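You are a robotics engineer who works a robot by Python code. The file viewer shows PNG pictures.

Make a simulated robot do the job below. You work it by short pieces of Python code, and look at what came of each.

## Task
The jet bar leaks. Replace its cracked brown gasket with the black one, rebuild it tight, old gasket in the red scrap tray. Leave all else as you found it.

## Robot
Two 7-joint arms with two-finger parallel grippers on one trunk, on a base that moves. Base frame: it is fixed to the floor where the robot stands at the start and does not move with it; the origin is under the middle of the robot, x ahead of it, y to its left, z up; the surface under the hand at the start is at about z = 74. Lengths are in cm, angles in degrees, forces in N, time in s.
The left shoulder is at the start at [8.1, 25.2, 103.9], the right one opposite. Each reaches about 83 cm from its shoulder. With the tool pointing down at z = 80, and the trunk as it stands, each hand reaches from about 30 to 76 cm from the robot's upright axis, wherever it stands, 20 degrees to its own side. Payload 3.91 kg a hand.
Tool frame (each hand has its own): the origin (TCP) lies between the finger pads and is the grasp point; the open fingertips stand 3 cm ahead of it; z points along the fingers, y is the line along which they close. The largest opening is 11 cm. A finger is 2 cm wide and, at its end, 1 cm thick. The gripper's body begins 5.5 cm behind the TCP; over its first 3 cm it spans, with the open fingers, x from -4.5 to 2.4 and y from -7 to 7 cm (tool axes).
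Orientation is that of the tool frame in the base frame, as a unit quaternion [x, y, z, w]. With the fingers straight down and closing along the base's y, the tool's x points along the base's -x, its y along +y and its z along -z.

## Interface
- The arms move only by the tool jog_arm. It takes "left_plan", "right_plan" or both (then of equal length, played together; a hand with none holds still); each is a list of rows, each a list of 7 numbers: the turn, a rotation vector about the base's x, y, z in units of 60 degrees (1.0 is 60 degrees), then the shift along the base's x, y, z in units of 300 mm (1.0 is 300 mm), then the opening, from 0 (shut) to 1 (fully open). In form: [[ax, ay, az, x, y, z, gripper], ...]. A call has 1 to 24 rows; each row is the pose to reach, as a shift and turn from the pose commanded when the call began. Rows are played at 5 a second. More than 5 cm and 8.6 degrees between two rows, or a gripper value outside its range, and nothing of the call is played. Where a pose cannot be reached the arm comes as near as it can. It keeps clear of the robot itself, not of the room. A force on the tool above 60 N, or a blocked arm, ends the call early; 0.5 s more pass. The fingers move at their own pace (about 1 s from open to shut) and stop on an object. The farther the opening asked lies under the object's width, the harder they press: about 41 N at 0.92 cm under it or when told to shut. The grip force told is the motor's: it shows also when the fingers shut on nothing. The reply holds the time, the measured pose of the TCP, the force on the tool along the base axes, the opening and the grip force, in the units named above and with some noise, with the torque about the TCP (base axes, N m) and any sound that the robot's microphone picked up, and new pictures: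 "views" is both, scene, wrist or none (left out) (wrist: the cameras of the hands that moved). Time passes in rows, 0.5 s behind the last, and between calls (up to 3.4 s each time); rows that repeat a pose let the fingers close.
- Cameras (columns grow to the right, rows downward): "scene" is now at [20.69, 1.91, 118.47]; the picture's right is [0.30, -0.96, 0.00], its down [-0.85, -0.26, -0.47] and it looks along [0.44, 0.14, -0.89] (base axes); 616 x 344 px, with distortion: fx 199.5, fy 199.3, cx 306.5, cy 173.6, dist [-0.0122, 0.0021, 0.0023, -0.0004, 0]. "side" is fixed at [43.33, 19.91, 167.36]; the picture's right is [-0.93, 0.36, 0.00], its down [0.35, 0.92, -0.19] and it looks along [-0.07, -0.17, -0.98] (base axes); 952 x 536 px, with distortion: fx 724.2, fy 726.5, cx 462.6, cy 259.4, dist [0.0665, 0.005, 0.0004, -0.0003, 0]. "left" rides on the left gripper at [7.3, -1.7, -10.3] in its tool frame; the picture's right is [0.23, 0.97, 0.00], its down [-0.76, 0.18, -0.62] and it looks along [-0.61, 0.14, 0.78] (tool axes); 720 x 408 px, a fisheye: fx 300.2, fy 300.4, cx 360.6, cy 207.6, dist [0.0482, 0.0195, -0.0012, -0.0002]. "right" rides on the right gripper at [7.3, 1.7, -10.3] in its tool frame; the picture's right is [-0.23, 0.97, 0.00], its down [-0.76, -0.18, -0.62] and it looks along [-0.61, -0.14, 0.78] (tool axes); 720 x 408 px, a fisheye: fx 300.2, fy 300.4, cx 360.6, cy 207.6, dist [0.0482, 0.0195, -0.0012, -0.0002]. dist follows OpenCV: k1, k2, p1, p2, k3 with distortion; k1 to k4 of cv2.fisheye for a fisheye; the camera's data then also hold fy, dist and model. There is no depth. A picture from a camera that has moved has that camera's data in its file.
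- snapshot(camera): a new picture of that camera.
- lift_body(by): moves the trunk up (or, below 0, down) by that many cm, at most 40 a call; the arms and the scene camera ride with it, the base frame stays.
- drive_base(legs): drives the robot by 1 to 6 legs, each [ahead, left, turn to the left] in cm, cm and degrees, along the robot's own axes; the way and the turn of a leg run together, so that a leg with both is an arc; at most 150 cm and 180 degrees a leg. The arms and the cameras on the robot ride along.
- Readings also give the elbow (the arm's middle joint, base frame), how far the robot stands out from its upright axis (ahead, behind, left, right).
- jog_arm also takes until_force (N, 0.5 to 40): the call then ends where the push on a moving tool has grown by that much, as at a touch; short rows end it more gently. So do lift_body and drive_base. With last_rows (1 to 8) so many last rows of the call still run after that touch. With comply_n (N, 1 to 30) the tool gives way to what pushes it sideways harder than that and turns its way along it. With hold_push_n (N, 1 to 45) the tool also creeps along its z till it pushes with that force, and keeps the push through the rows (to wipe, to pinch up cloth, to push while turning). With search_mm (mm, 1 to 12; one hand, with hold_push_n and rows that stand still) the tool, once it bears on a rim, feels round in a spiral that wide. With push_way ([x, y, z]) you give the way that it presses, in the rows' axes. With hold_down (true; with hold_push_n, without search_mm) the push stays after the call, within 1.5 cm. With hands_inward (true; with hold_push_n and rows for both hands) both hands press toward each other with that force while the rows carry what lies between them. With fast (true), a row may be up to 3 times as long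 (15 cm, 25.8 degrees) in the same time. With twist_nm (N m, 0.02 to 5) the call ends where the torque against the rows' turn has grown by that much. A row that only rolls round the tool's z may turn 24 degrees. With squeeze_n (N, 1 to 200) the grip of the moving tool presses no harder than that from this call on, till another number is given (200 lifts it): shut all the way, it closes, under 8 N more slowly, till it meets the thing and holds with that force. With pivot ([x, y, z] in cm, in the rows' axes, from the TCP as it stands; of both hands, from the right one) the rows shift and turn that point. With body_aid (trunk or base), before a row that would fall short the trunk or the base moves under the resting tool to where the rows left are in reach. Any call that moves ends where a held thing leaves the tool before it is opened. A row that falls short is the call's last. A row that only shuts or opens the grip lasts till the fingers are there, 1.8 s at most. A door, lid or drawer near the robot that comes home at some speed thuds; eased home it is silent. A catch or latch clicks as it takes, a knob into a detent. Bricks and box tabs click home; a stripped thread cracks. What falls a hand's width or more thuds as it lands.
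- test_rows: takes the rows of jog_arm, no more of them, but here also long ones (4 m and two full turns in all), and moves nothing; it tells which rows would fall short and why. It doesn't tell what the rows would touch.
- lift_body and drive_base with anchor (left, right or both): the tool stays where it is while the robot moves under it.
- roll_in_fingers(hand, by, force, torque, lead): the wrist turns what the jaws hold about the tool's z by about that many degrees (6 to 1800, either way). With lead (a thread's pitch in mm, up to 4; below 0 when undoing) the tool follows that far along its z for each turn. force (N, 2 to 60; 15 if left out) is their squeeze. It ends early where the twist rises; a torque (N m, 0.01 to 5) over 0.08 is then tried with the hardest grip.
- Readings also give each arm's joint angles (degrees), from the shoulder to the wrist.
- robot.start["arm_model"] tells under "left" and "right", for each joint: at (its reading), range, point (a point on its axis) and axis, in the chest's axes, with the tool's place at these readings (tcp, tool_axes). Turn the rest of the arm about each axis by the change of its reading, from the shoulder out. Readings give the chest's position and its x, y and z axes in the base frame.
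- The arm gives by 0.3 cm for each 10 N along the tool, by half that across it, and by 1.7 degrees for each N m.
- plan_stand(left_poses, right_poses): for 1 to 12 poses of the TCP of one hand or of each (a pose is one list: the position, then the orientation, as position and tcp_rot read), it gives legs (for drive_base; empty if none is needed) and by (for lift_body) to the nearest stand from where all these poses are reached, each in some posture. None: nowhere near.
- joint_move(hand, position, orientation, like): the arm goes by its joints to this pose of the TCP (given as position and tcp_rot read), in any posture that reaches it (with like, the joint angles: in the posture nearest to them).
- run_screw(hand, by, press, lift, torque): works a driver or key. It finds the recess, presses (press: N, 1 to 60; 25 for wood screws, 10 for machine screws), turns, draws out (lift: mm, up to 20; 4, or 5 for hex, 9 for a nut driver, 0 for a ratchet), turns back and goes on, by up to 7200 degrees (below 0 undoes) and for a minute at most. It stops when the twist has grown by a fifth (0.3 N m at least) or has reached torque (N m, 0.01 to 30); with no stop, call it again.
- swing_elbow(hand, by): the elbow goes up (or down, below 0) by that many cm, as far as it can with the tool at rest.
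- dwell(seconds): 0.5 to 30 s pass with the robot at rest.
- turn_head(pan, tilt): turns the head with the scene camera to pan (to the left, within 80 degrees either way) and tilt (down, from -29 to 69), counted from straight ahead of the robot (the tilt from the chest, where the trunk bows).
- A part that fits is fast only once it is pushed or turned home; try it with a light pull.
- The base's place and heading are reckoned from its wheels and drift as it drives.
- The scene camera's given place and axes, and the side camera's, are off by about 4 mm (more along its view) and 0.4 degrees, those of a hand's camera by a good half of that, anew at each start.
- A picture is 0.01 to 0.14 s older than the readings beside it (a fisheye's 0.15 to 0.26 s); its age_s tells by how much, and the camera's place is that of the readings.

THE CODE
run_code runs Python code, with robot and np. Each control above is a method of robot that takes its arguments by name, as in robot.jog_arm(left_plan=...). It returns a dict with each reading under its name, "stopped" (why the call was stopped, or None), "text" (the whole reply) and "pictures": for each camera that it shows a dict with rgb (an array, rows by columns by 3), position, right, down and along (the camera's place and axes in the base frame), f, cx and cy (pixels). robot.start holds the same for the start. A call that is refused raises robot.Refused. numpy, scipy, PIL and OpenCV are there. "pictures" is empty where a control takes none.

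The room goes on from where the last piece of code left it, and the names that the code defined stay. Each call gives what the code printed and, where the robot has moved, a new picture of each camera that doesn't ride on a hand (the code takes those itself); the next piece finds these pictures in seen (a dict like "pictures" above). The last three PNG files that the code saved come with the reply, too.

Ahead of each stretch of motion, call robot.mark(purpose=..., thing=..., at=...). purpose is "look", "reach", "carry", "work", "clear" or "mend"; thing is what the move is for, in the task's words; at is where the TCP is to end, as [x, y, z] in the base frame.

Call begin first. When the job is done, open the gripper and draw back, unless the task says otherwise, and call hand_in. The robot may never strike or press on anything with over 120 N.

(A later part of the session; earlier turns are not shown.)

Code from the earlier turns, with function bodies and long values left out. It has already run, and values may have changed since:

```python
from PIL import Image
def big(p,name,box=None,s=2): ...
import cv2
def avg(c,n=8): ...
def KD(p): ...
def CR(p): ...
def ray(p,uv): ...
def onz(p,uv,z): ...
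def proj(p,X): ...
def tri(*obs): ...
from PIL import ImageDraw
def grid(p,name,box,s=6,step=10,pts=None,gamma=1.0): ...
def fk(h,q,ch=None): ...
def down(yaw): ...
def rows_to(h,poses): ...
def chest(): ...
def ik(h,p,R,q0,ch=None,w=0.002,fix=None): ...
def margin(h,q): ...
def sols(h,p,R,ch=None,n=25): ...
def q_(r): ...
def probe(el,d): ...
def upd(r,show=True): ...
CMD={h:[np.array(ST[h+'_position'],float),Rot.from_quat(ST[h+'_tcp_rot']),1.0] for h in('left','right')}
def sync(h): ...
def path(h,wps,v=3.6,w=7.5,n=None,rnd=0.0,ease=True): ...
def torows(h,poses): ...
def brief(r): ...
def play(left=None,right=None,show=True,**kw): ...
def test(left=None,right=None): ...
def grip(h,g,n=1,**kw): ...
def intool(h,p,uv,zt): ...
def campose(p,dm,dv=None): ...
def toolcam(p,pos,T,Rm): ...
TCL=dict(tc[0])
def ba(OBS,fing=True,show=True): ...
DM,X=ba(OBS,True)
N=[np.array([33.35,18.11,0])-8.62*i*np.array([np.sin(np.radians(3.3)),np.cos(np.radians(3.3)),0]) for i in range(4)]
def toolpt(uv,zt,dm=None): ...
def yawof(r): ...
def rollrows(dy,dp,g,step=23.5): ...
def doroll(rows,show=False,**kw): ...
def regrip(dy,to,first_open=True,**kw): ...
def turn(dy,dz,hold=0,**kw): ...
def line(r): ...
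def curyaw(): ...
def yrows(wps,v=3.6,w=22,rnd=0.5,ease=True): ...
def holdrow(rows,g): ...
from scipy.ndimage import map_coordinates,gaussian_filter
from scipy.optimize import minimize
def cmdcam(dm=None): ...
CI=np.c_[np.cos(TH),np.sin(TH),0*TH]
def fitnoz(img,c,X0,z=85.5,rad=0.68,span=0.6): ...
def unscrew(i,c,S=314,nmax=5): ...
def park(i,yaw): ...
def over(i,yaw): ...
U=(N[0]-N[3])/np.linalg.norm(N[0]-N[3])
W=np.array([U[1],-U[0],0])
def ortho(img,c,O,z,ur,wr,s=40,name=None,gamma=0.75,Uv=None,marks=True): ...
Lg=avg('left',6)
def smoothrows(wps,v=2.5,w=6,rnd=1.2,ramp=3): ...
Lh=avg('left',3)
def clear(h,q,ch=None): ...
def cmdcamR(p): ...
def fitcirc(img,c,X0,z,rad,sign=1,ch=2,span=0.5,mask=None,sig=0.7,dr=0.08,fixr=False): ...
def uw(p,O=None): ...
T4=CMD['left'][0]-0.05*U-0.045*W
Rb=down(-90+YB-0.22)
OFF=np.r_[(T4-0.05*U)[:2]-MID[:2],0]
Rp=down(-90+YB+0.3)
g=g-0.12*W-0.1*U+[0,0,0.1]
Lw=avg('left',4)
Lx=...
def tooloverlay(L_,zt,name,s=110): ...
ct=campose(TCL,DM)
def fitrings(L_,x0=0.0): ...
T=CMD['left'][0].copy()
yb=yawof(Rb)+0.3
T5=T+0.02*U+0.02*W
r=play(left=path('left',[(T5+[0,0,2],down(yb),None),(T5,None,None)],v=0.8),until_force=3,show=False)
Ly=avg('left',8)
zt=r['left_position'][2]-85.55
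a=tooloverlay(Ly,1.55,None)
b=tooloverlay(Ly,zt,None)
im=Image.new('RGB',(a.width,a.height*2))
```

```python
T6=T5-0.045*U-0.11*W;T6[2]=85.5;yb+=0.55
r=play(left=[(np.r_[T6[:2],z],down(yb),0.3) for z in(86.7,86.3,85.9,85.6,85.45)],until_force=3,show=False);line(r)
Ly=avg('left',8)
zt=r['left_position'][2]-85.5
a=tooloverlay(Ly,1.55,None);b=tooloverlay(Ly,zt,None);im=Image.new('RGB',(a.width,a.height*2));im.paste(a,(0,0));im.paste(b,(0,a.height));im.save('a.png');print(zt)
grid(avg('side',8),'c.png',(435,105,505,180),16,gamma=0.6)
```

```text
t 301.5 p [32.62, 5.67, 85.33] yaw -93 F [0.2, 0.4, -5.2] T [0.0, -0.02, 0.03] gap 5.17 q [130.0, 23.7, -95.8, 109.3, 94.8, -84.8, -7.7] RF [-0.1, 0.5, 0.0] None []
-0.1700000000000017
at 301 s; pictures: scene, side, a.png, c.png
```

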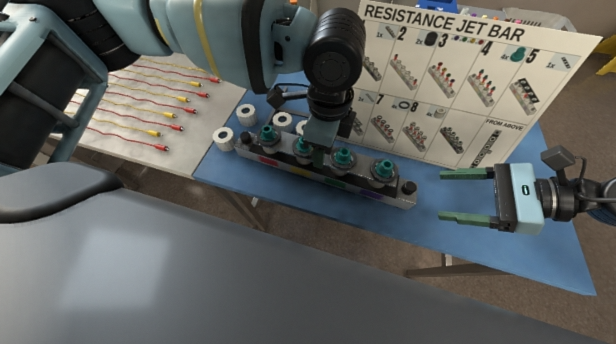

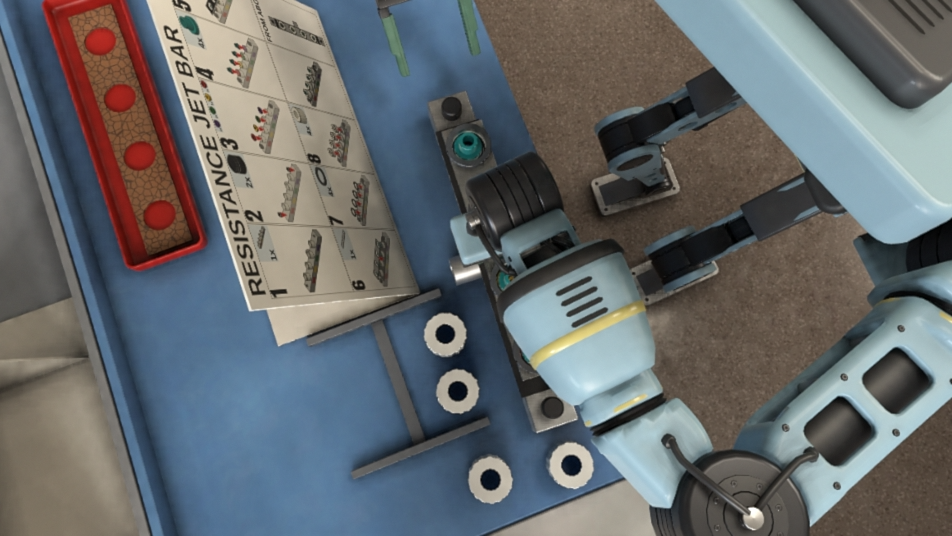

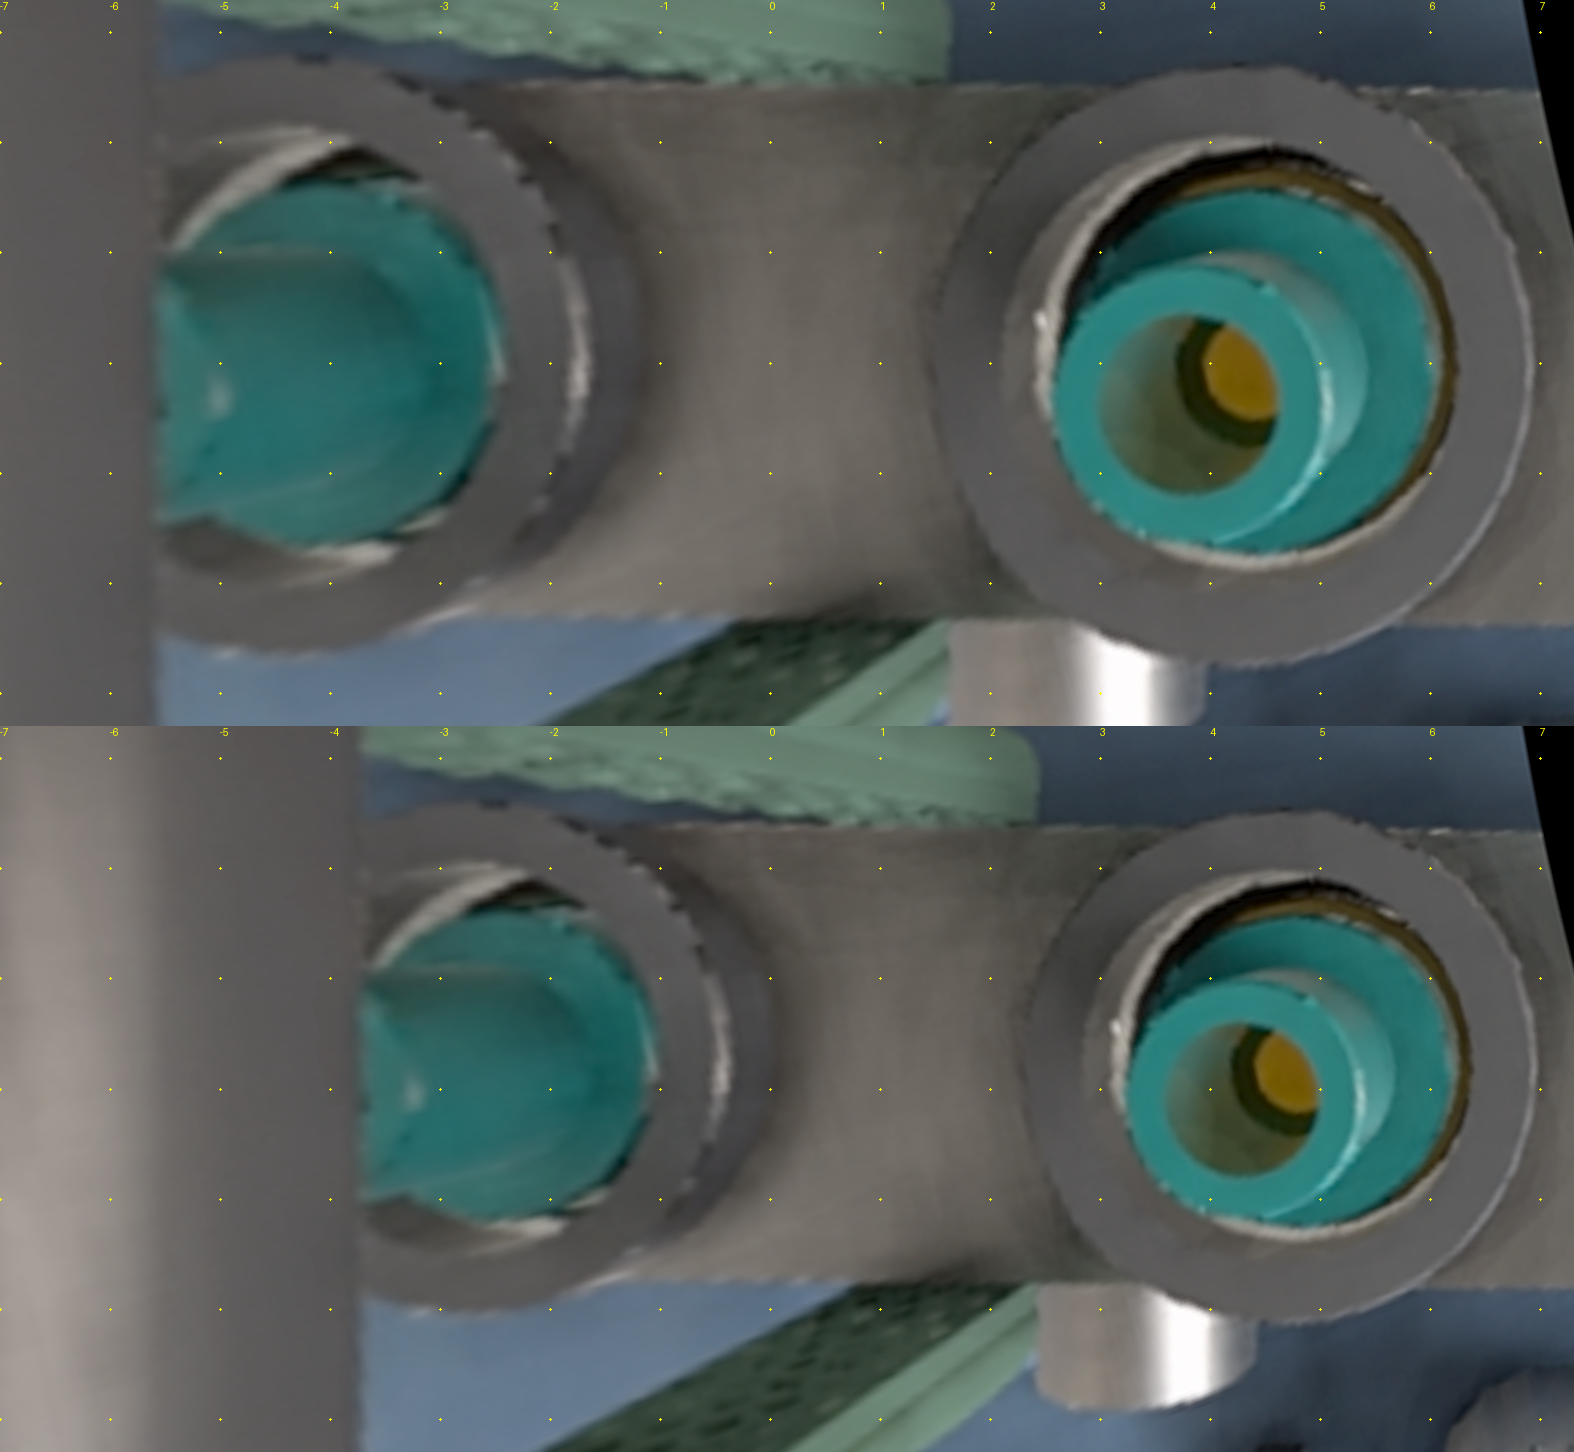

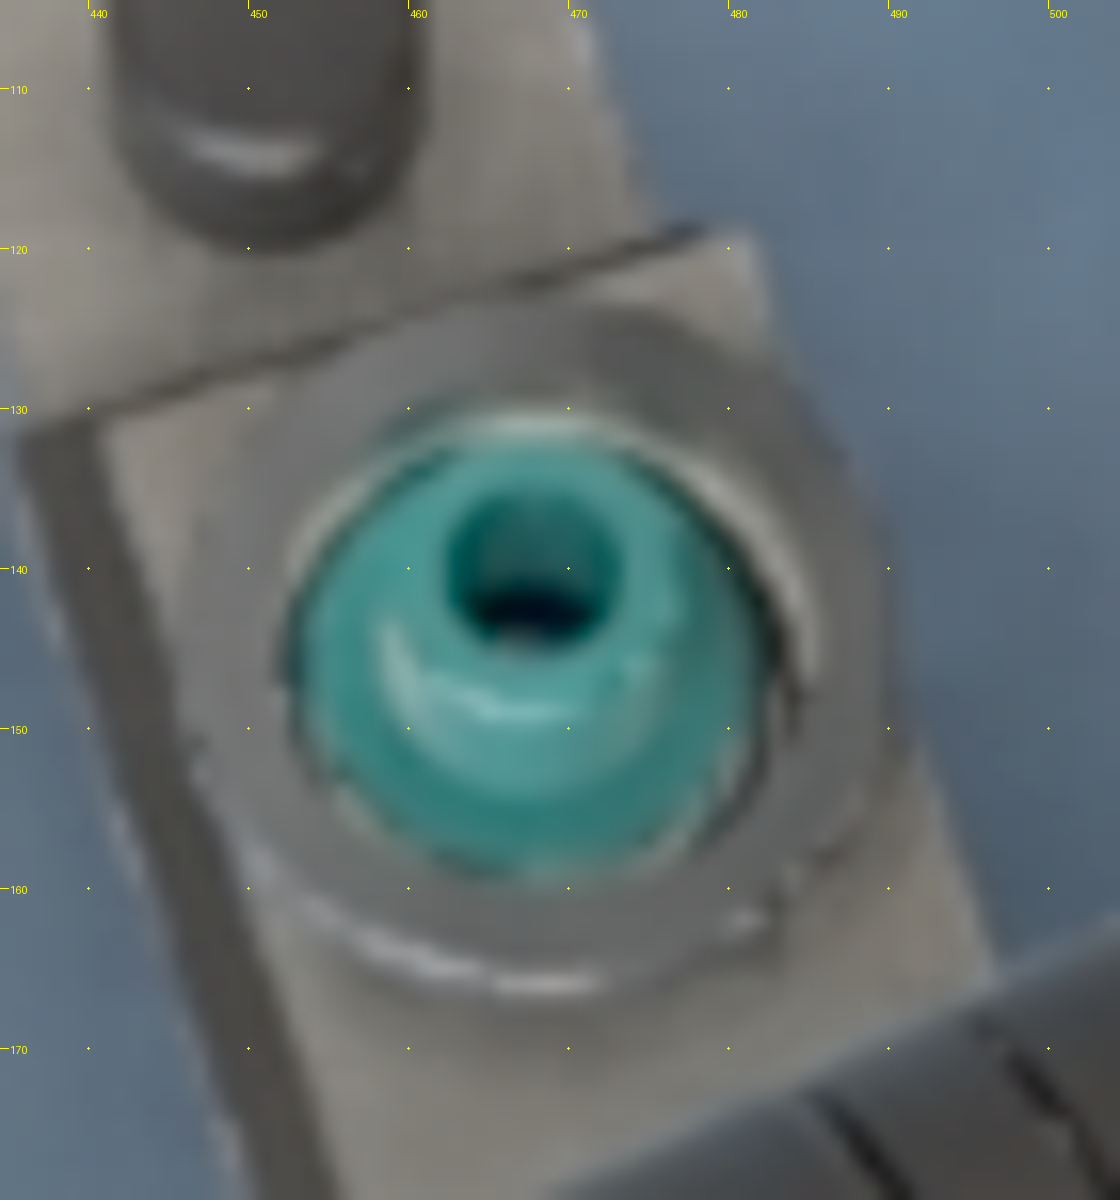

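```python
La=avg('left',8);Sa=avg('side',8)
big(La,'La.png',s=2);big(Sa,'Sa.png',box=(340,60,720,260),s=4)
```

```text
at 301 s; pictures: La.png, Sa.png
```

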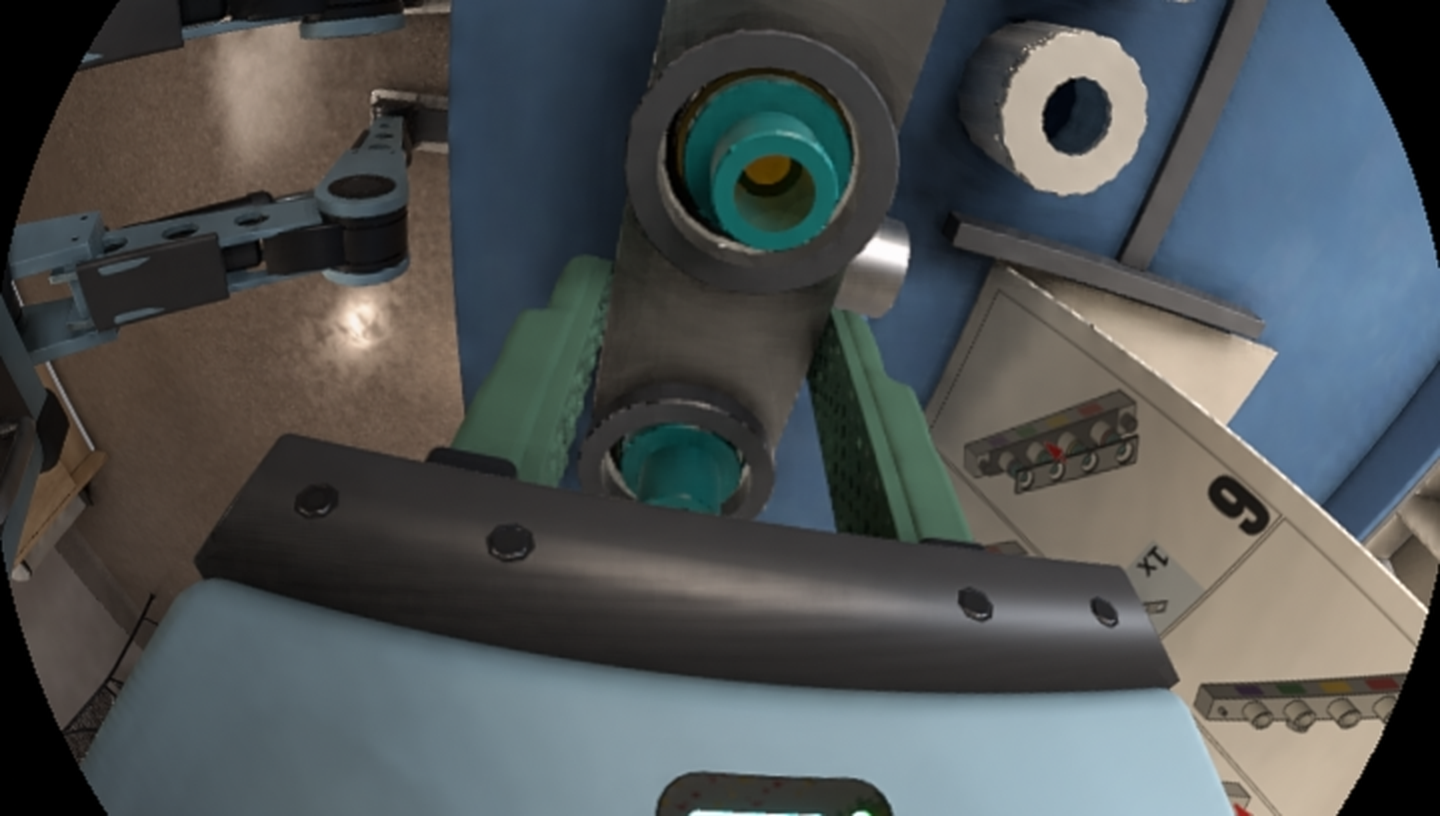

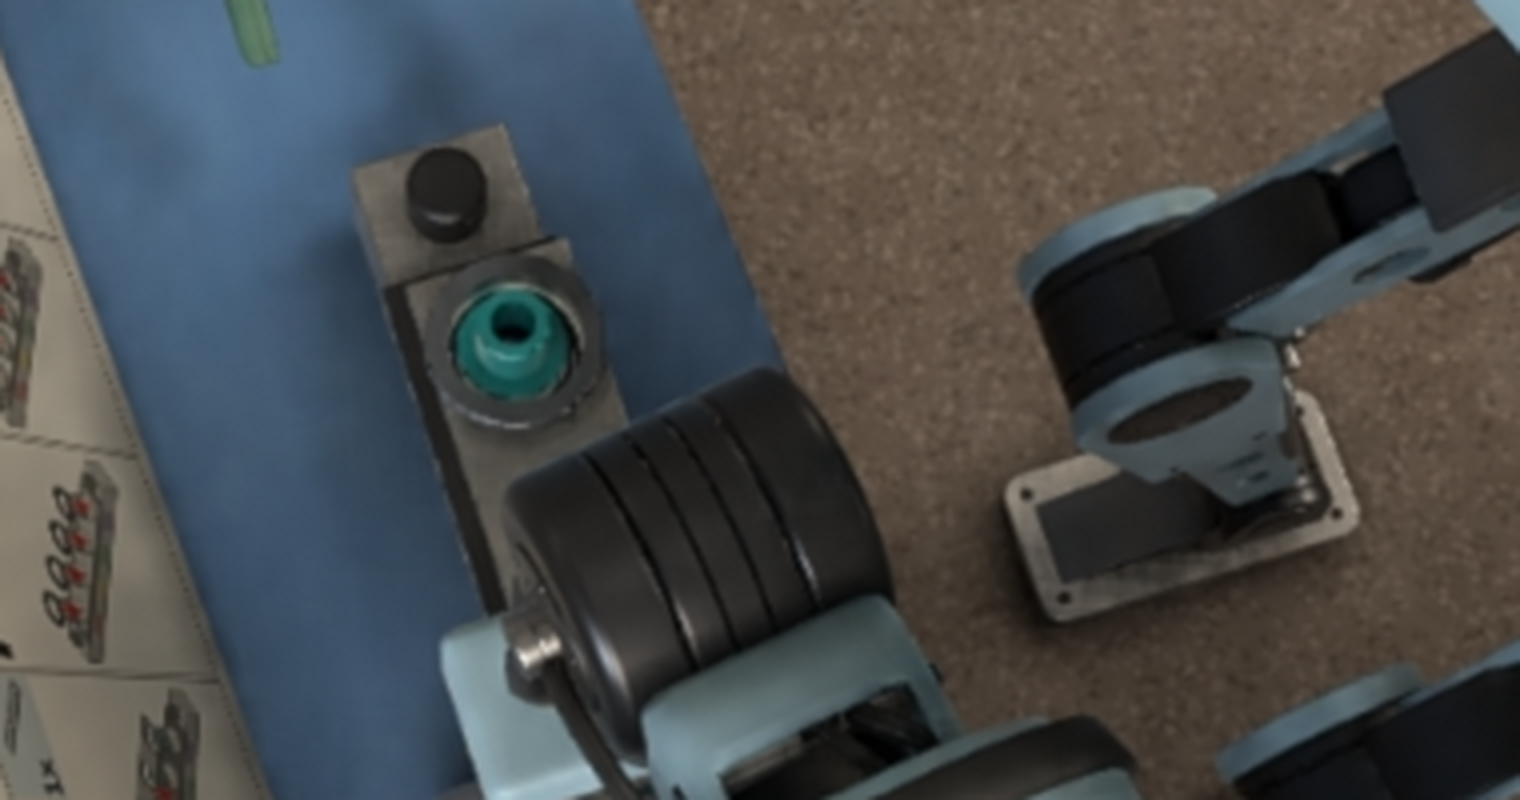

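```python
T7=T6+0.04*U+0.03*W
robot.mark(purpose='carry',thing='clamp plate of the jet bar',at=[T7[0],T7[1],81.85])
rows=yrows([([T7[0],T7[1],85.2],None,None),([T7[0],T7[1],84.0],None,None)],v=0.25,ease=False)
print(len(rows))
r=doroll(rows,until_force=3);line(r)
Lb=avg('left',6);big(Lb,'Lb.png',box=(200,0,560,290),s=3)
```

```text
6
t=302.9 stopped=stopped in row 4 (left hand): the force on the tool changed by as much as was asked; the commanded pose now lies on the row's line, as far along as the tool got
left p=[32.68, 5.51, 84.98] yaw=-93.0 z=[-0.007, -0.004, -1.0] F=[0.0, -1.4, -2.7] T=[0.08, 0.02, 0.05] gap=5.17 grip=41.1 q=[129.5, 23.6, -96.0, 109.2, 94.1, -84.6, -7.7]
right p=[30.69, -21.86, 82.84] yaw=-93.2 z=[0.044, 0.817, -0.574] F=[-0.1, 0.0, 0.1] T=[-0.01, 0.01, -0.01] gap=8.23 grip=0.2 q=[104.0, 75.0, -85.6, 118.5, -50.9, 45.8, -68.1]
left joints allow a turn about the tool's z of: [160.0, -180.0]
stopped in row 4 (left hand): the force on the tool changed by as much as was asked; the commanded pose now lies on the row's line, as far along as the tool got
t 302.9 p [32.68, 5.51, 84.98] yaw -93 F [0.0, -1.4, -2.7] T [0.08, 0.02, 0.05] gap 5.17 q [129.5, 23.6, -96.0, 109.2, 94.1, -84.6, -7.7] RF [-0.1, 0.0, 0.1] stopped in row 4 (left hand): the force on the tool changed by as much as was asked; the commanded pose now lies on the row's line, as far along as the tool got []
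at 303 s; pictures: scene, side, Lb.png
```

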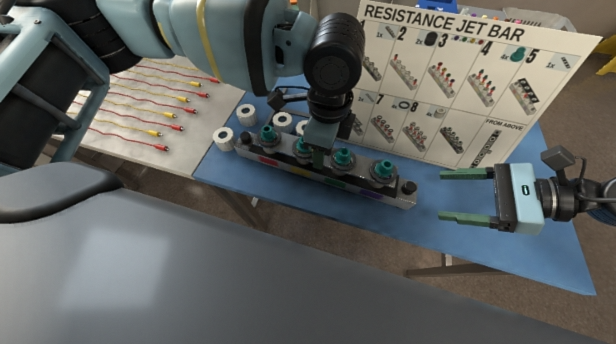

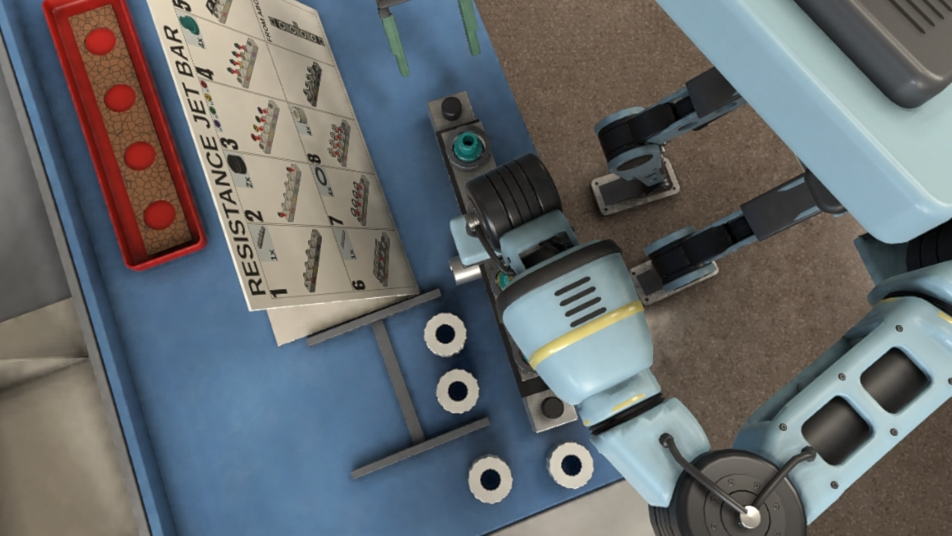

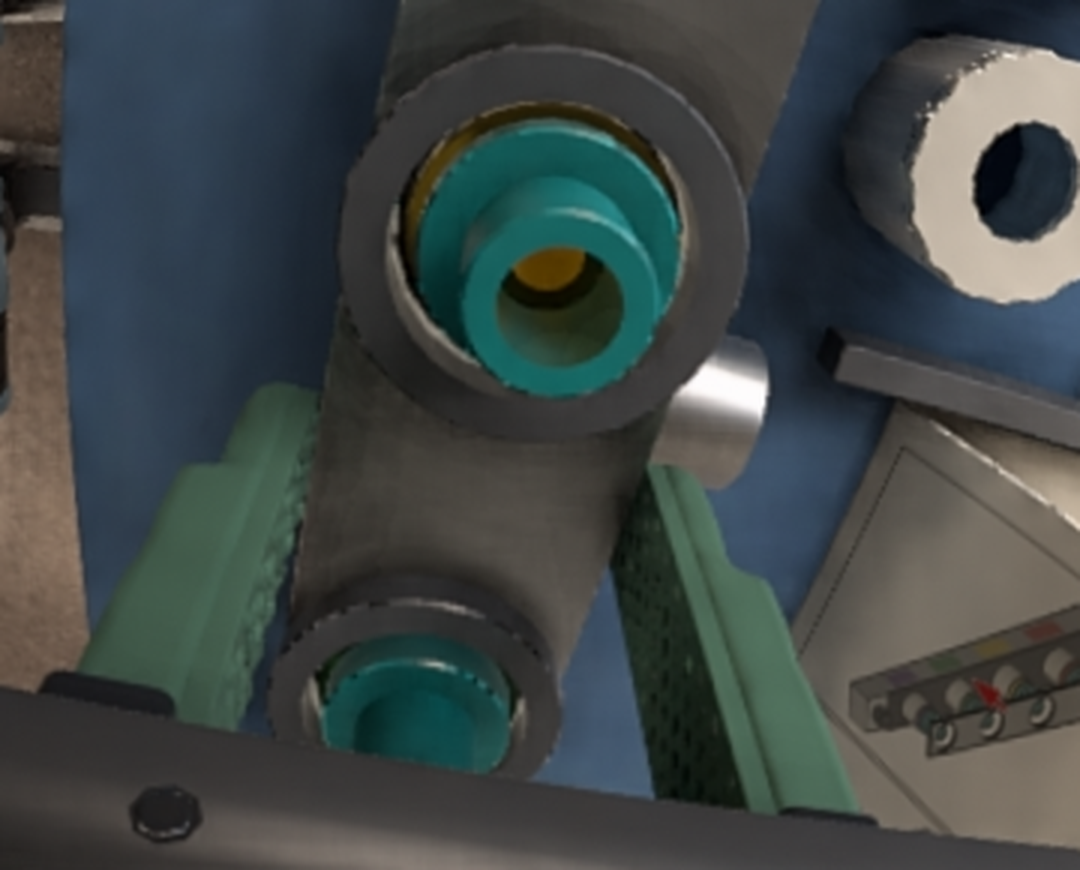

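```python
r=upd(robot.dwell(seconds=0.6),False);line(r);print(r['text'])
Lb=avg('left',10);Sb=avg('side',10);Cb=avg('scene',10)
grid(Lb,'Lb.png',(300,0,460,160),s=7,gamma=0.7);grid(Sb,'Sb.png',(420,90,520,190),s=10,gamma=0.7);grid(Cb,'Cb.png',(225,100,425,220),s=7,gamma=0.7)
```

```text
t 303.5 p [32.68, 5.51, 84.98] yaw -93 F [0.14, -0.39, -3.33] T [0.11, -0.01, -0.01] gap 5.17 q [129.5, 23.6, -96.0, 109.2, 94.2, -84.6, -7.7] RF [0.7, -0.2, -0.6] None []
clock: 303.5
left_position: [32.68, 5.51, 84.98]
left_tcp_rot: [0.725, 0.688, -0.004, -0.001]
left_contact_force: [-0.7, -0.3, -3.4]
left_mean force: [0.14, -0.39, -3.33]
left_torque: [0.11, -0.01, -0.01]
left_finger_gap: 5.17
left_grip_force: 41.4
left_joint angles: [129.5, 23.6, -96.0, 109.2, 94.2, -84.6, -7.7]
left_elbow: [27.0, 35.84, 106.49]
right_position: [30.7, -21.86, 82.84]
right_tcp_rot: [0.645, 0.609, 0.334, -0.318]
right_contact_force: [0.7, -0.2, -0.6]
right_mean force: [0.23, 0.13, -0.19]
right_torque: [-0.02, -0.01, -0.02]
right_finger_gap: 8.23
right_grip_force: 0.0
right_joint angles: [104.0, 75.0, -85.6, 118.5, -50.9, 45.8, -68.1]
right_elbow: [6.3, -56.36, 100.01]
trunk travel left (down, up): [-29.7, 21.7]
robot x, y, heading: [-12.57, 0.74, -0.4]
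stands out: [50.9, 31.6, 41.8, 63.4]
chest position: [-5.97, 0.25, 104.77]
chest axes: [[0.8314, -0.0031, -0.5556], [0.0038, 1.0, 0.0], [0.5556, -0.0021, 0.8314]]
head pan, tilt: [17.2, 62.3]
at 303 s; pictures: scene, side, Lb.png, Sb.png, Cb.png
```

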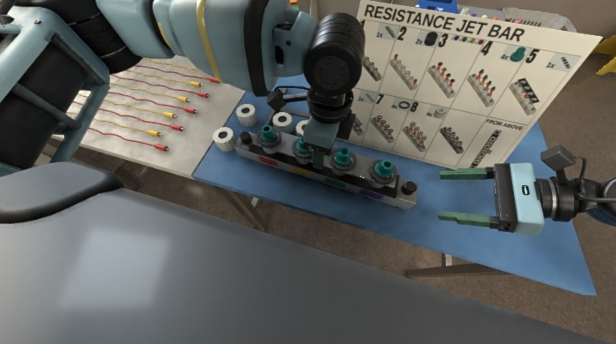

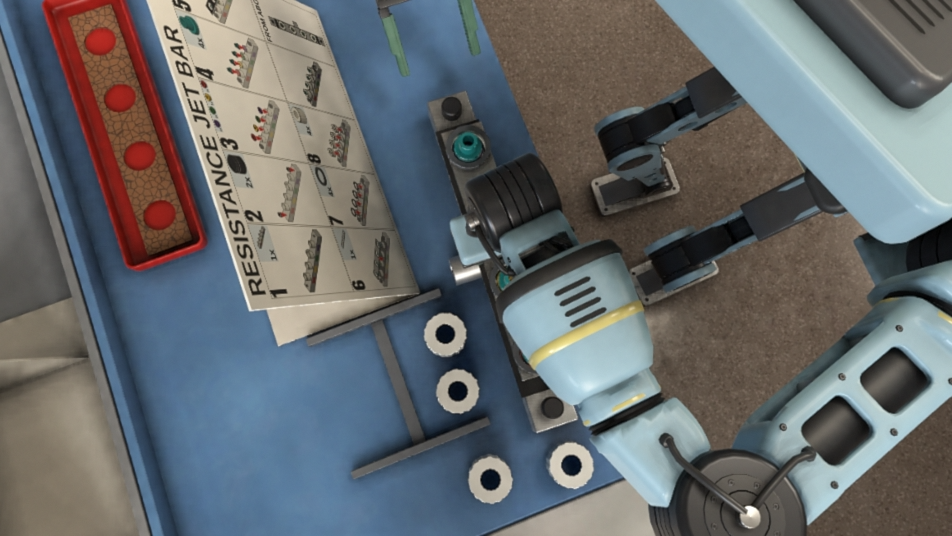

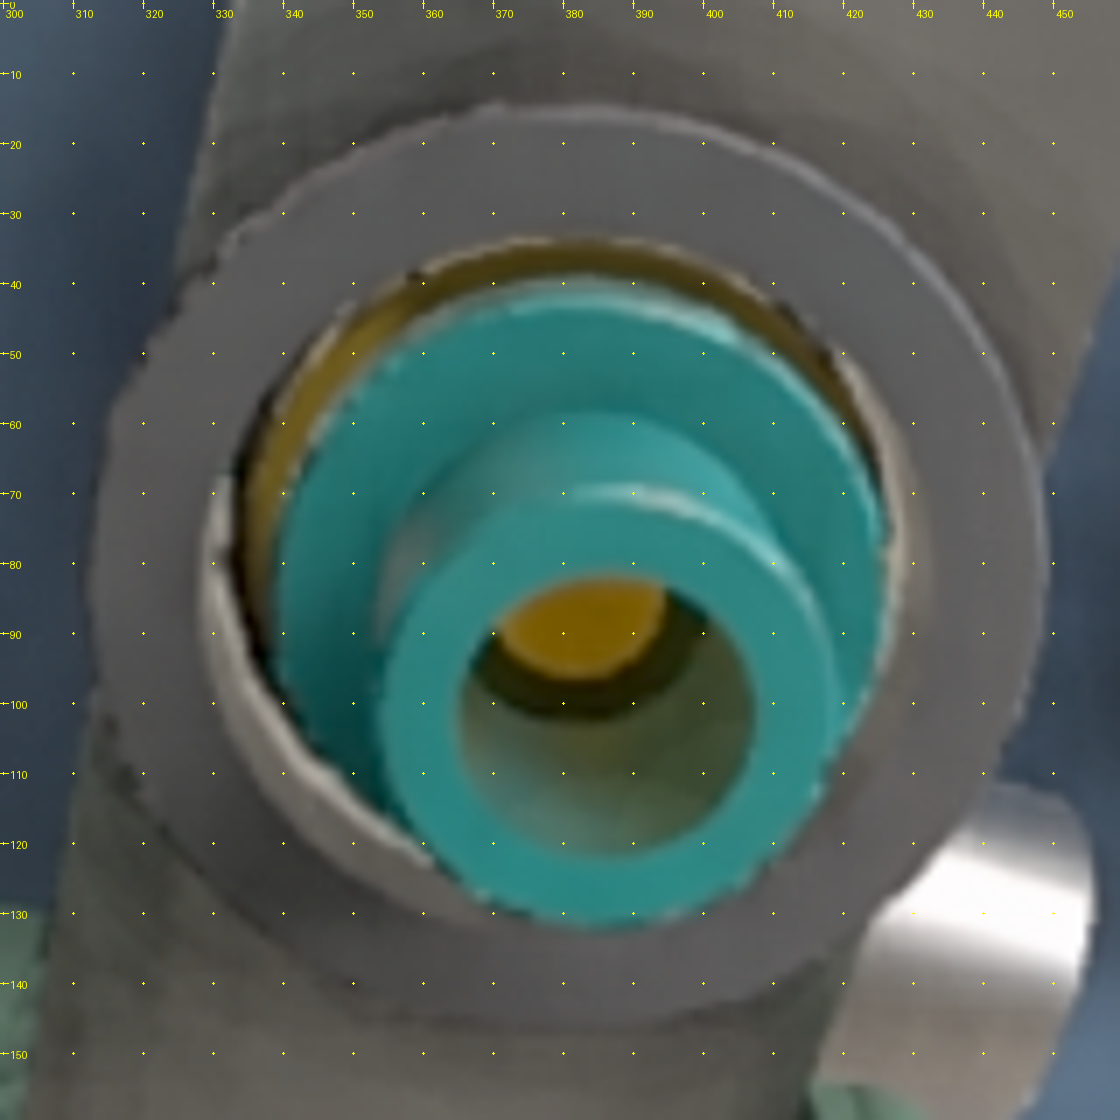

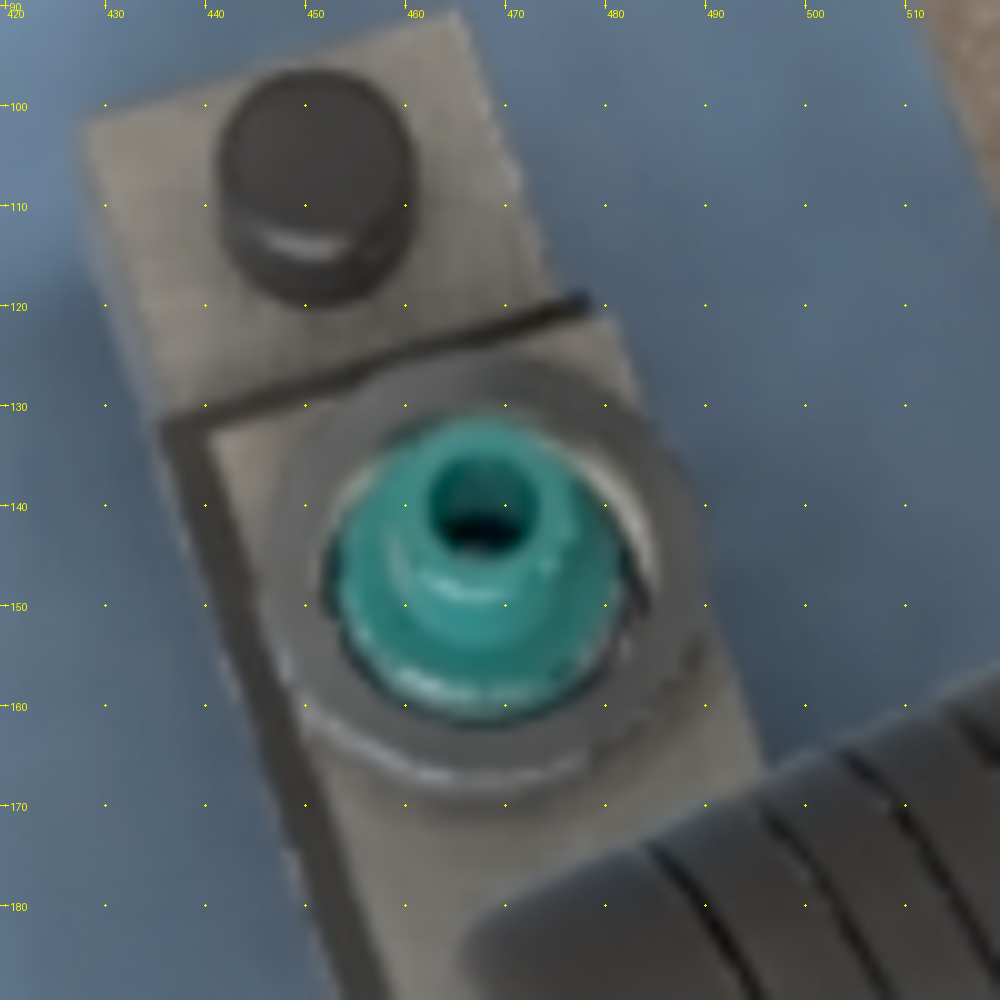

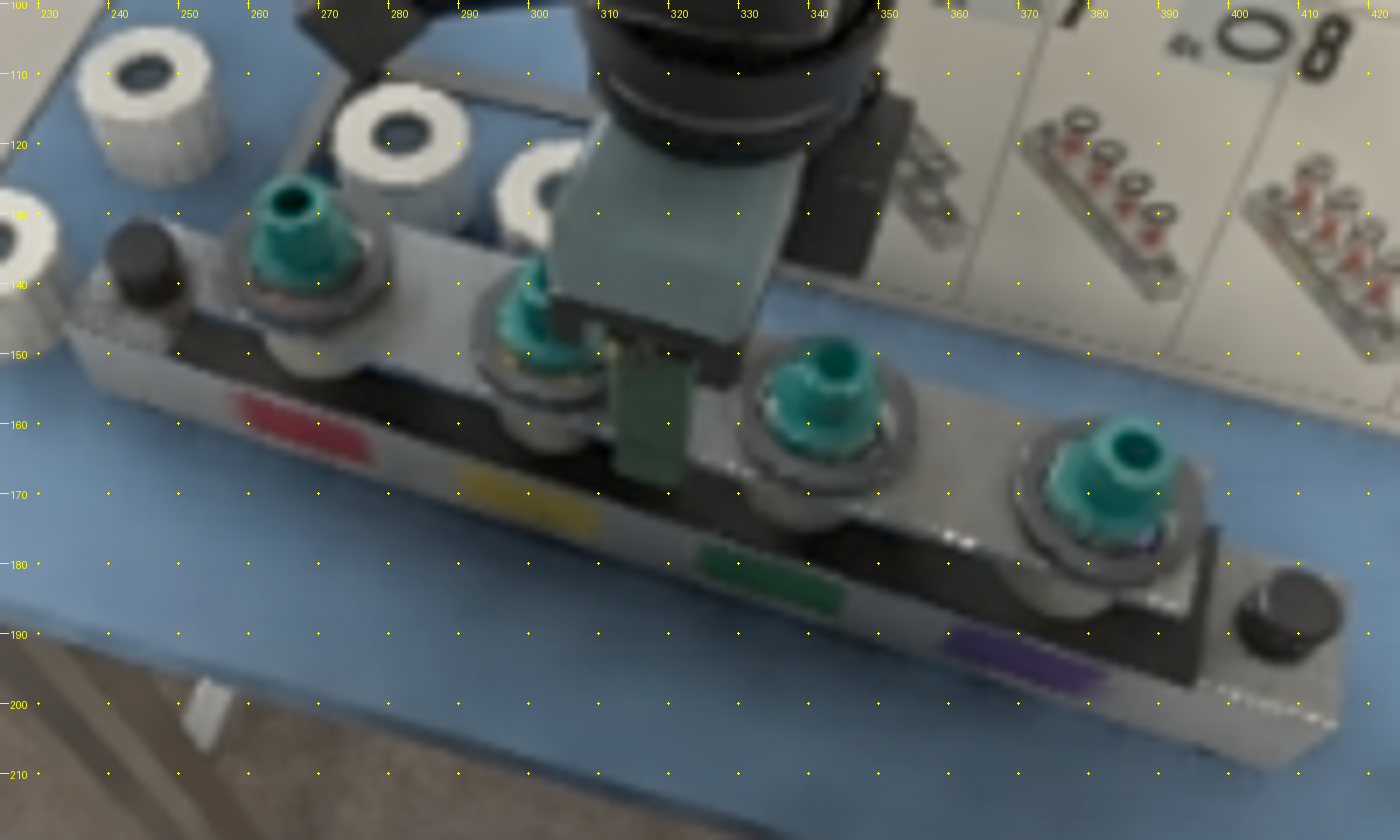

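```python
def toolortho(L,zt,xr,yr,s,name,circ=(),gamma=0.7):
    xs=np.arange(xr[1],xr[0],-1/s);ys=np.arange(yr[0],yr[1],1/s)
    yy,xx=np.meshgrid(ys,xs);P3=np.stack([xx,yy,np.full_like(xx,zt)],-1)
    uv=proj(ct,P3.reshape(-1,3)).reshape(*xx.shape,2).astype(np.float32)
    o=cv2.remap(L['rgb'],uv[...,0],uv[...,1],cv2.INTER_CUBIC)
    im=Image.fromarray((255*(o/255.)**gamma).astype(np.uint8));d=ImageDraw.Draw(im)
    for x in np.arange(np.ceil(xr[0]),xr[1]):
        d.text((0,(xr[1]-x)*s),'%d'%x,fill='yellow')
        for y in np.arange(np.ceil(yr[0]),yr[1]):
            X_,Y_=(y-yr[0])*s,(xr[1]-x)*s;d.ellipse([X_-1,Y_-1,X_+1,Y_+1],fill='yellow')
    for y in np.arange(np.ceil(yr[0]),yr[1]): d.text(((y-yr[0])*s,0),'%d'%y,fill='yellow')
    for (x,y,r_,col) in circ:
        for a in np.arange(0,360,6):
            X_=(y+r_*np.sin(np.radians(a))-yr[0])*s;Y_=(xr[1]-x-r_*np.cos(np.radians(a)))*s;d.ellipse([X_-1,Y_-1,X_+1,Y_+1],fill=col)
    im.save(name);return o
toolortho(Lb,2.9,(1,8),(-3.5,3.5),140,'o1.png')
toolortho(Lb,2.9,(-7.5,-0.5),(-3.5,3.5),140,'o2.png')
print(fitrings(Lb));print(fitrings(La))
for z,rad,sg in[(-0.6,0.68,1),(-0.6,1.1,0),(1.3,1.65,0),(1.6,1.65,0)]:
    print(z,fitcirc(Lb['rgb'],ct,[4.3,0.05],z,rad,sign=sg,ch=1,span=0.2))
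print(ct['position'])
```

```text
(array([-0.091, -0.035,  0.971,  1.616,  2.738,  1.935]), np.float64(0.48173318975225793))
(array([-0.097, -0.025,  0.869,  1.596,  2.74 ,  1.827]), np.float64(0.5116386261425592))
-0.6 [ 4.219  0.065 -0.6    0.703  0.746]
-0.6 [ 4.282  0.077 -0.6    1.111  0.694]
1.3 [ 4.338 -0.026  1.3    1.709  0.575]
1.6 [4.264 0.014 1.6   1.755 0.571]
[  7.139  -1.553 -10.257]
at 303 s; pictures: o1.png, o2.png
```

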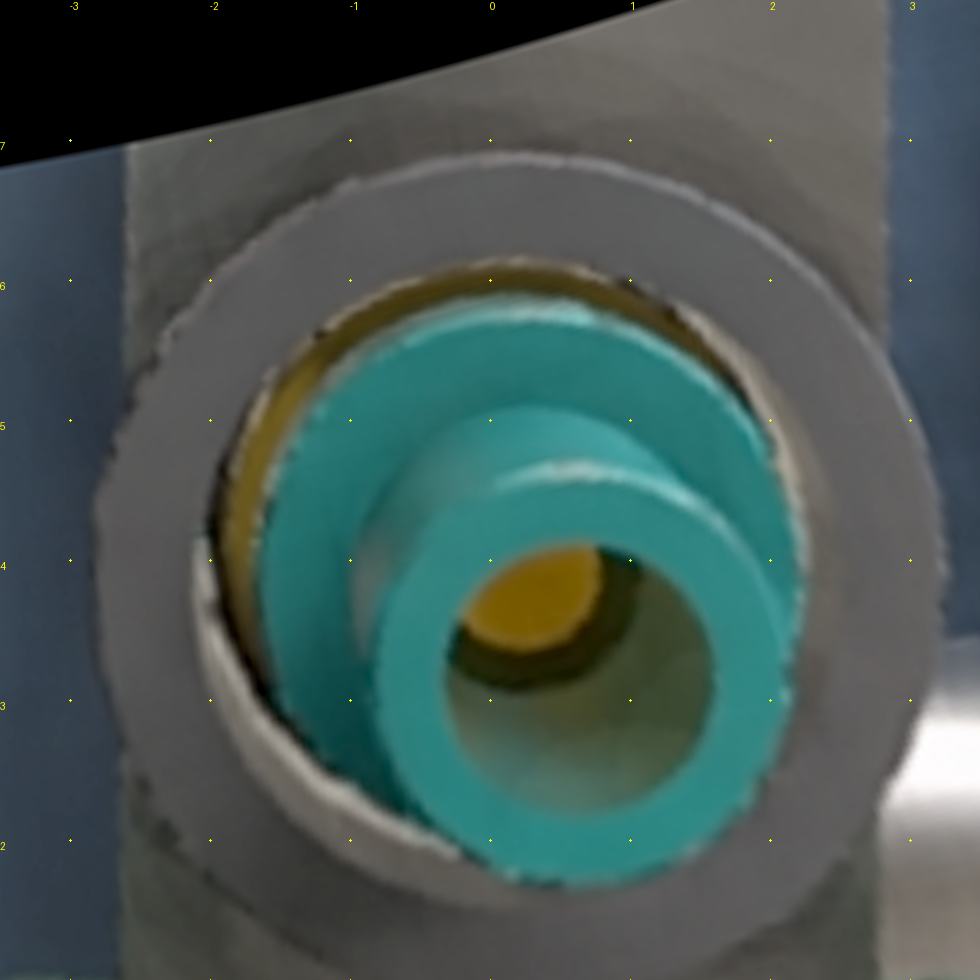

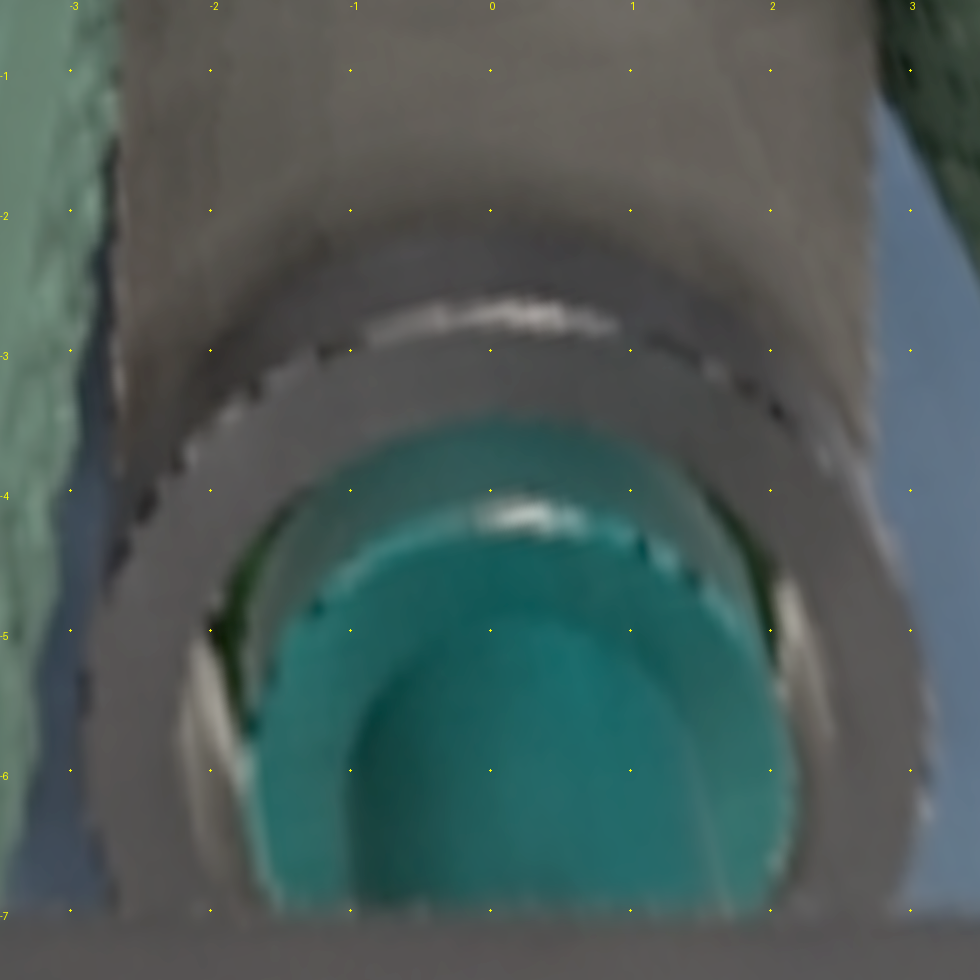

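```python
O=N[3]+OFF
ortho(Sb['rgb'],Sb,O,83.4,(-5,5),(-4,4),110,'s4.png')
for nm,im_ in(('a',Sa),('b',Sb)):
    zr=83.4+(0.4 if nm=='a' else 0)
    n_=fitnoz(im_['rgb'],im_,O+[0,0,0],85.5,span=0.9);print(nm,'noz',n_)
    X0=n_[0]
    print(' ring',fitcirc(im_['rgb'],im_,X0,zr,2.72,sign=0,ch=0,span=0.24,fixr=True))
    T=im_['rgb'].astype(float);teal=np.clip((T[...,1]-T[...,0])*3,0,255)[...,None]
    print(' flange',fitcirc(teal,im_,X0,83.45,1.73,sign=-1,ch=0,span=0.24,mask=(CI@U>-0.5)))
O=N[0]+OFF
ortho(Cb['rgb'],Cb,O,83.4,(-5,5),(-4,4),110,'c1.png')
print(O,N[3]+OFF)
```

```text
a noz (array([32.079, -7.644, 85.5  ]), np.float64(0.6476119324681877), np.float64(0.7251820602729601))
 ring [32.096 -7.687 83.8    2.736  0.21 ]
 flange [32.076 -7.711 83.45   1.66   0.854]
b noz (array([32.08 , -7.644, 85.5  ]), np.float64(0.6483372243477947), np.float64(0.7156380520506672))
 ring [32.181 -7.629 83.4    2.723  0.225]
 flange [32.167 -7.564 83.45   1.689  0.848]
[33.415 18.484  0.   ] [31.935 -7.386  0.   ]
at 303 s; pictures: s4.png, c1.png
```

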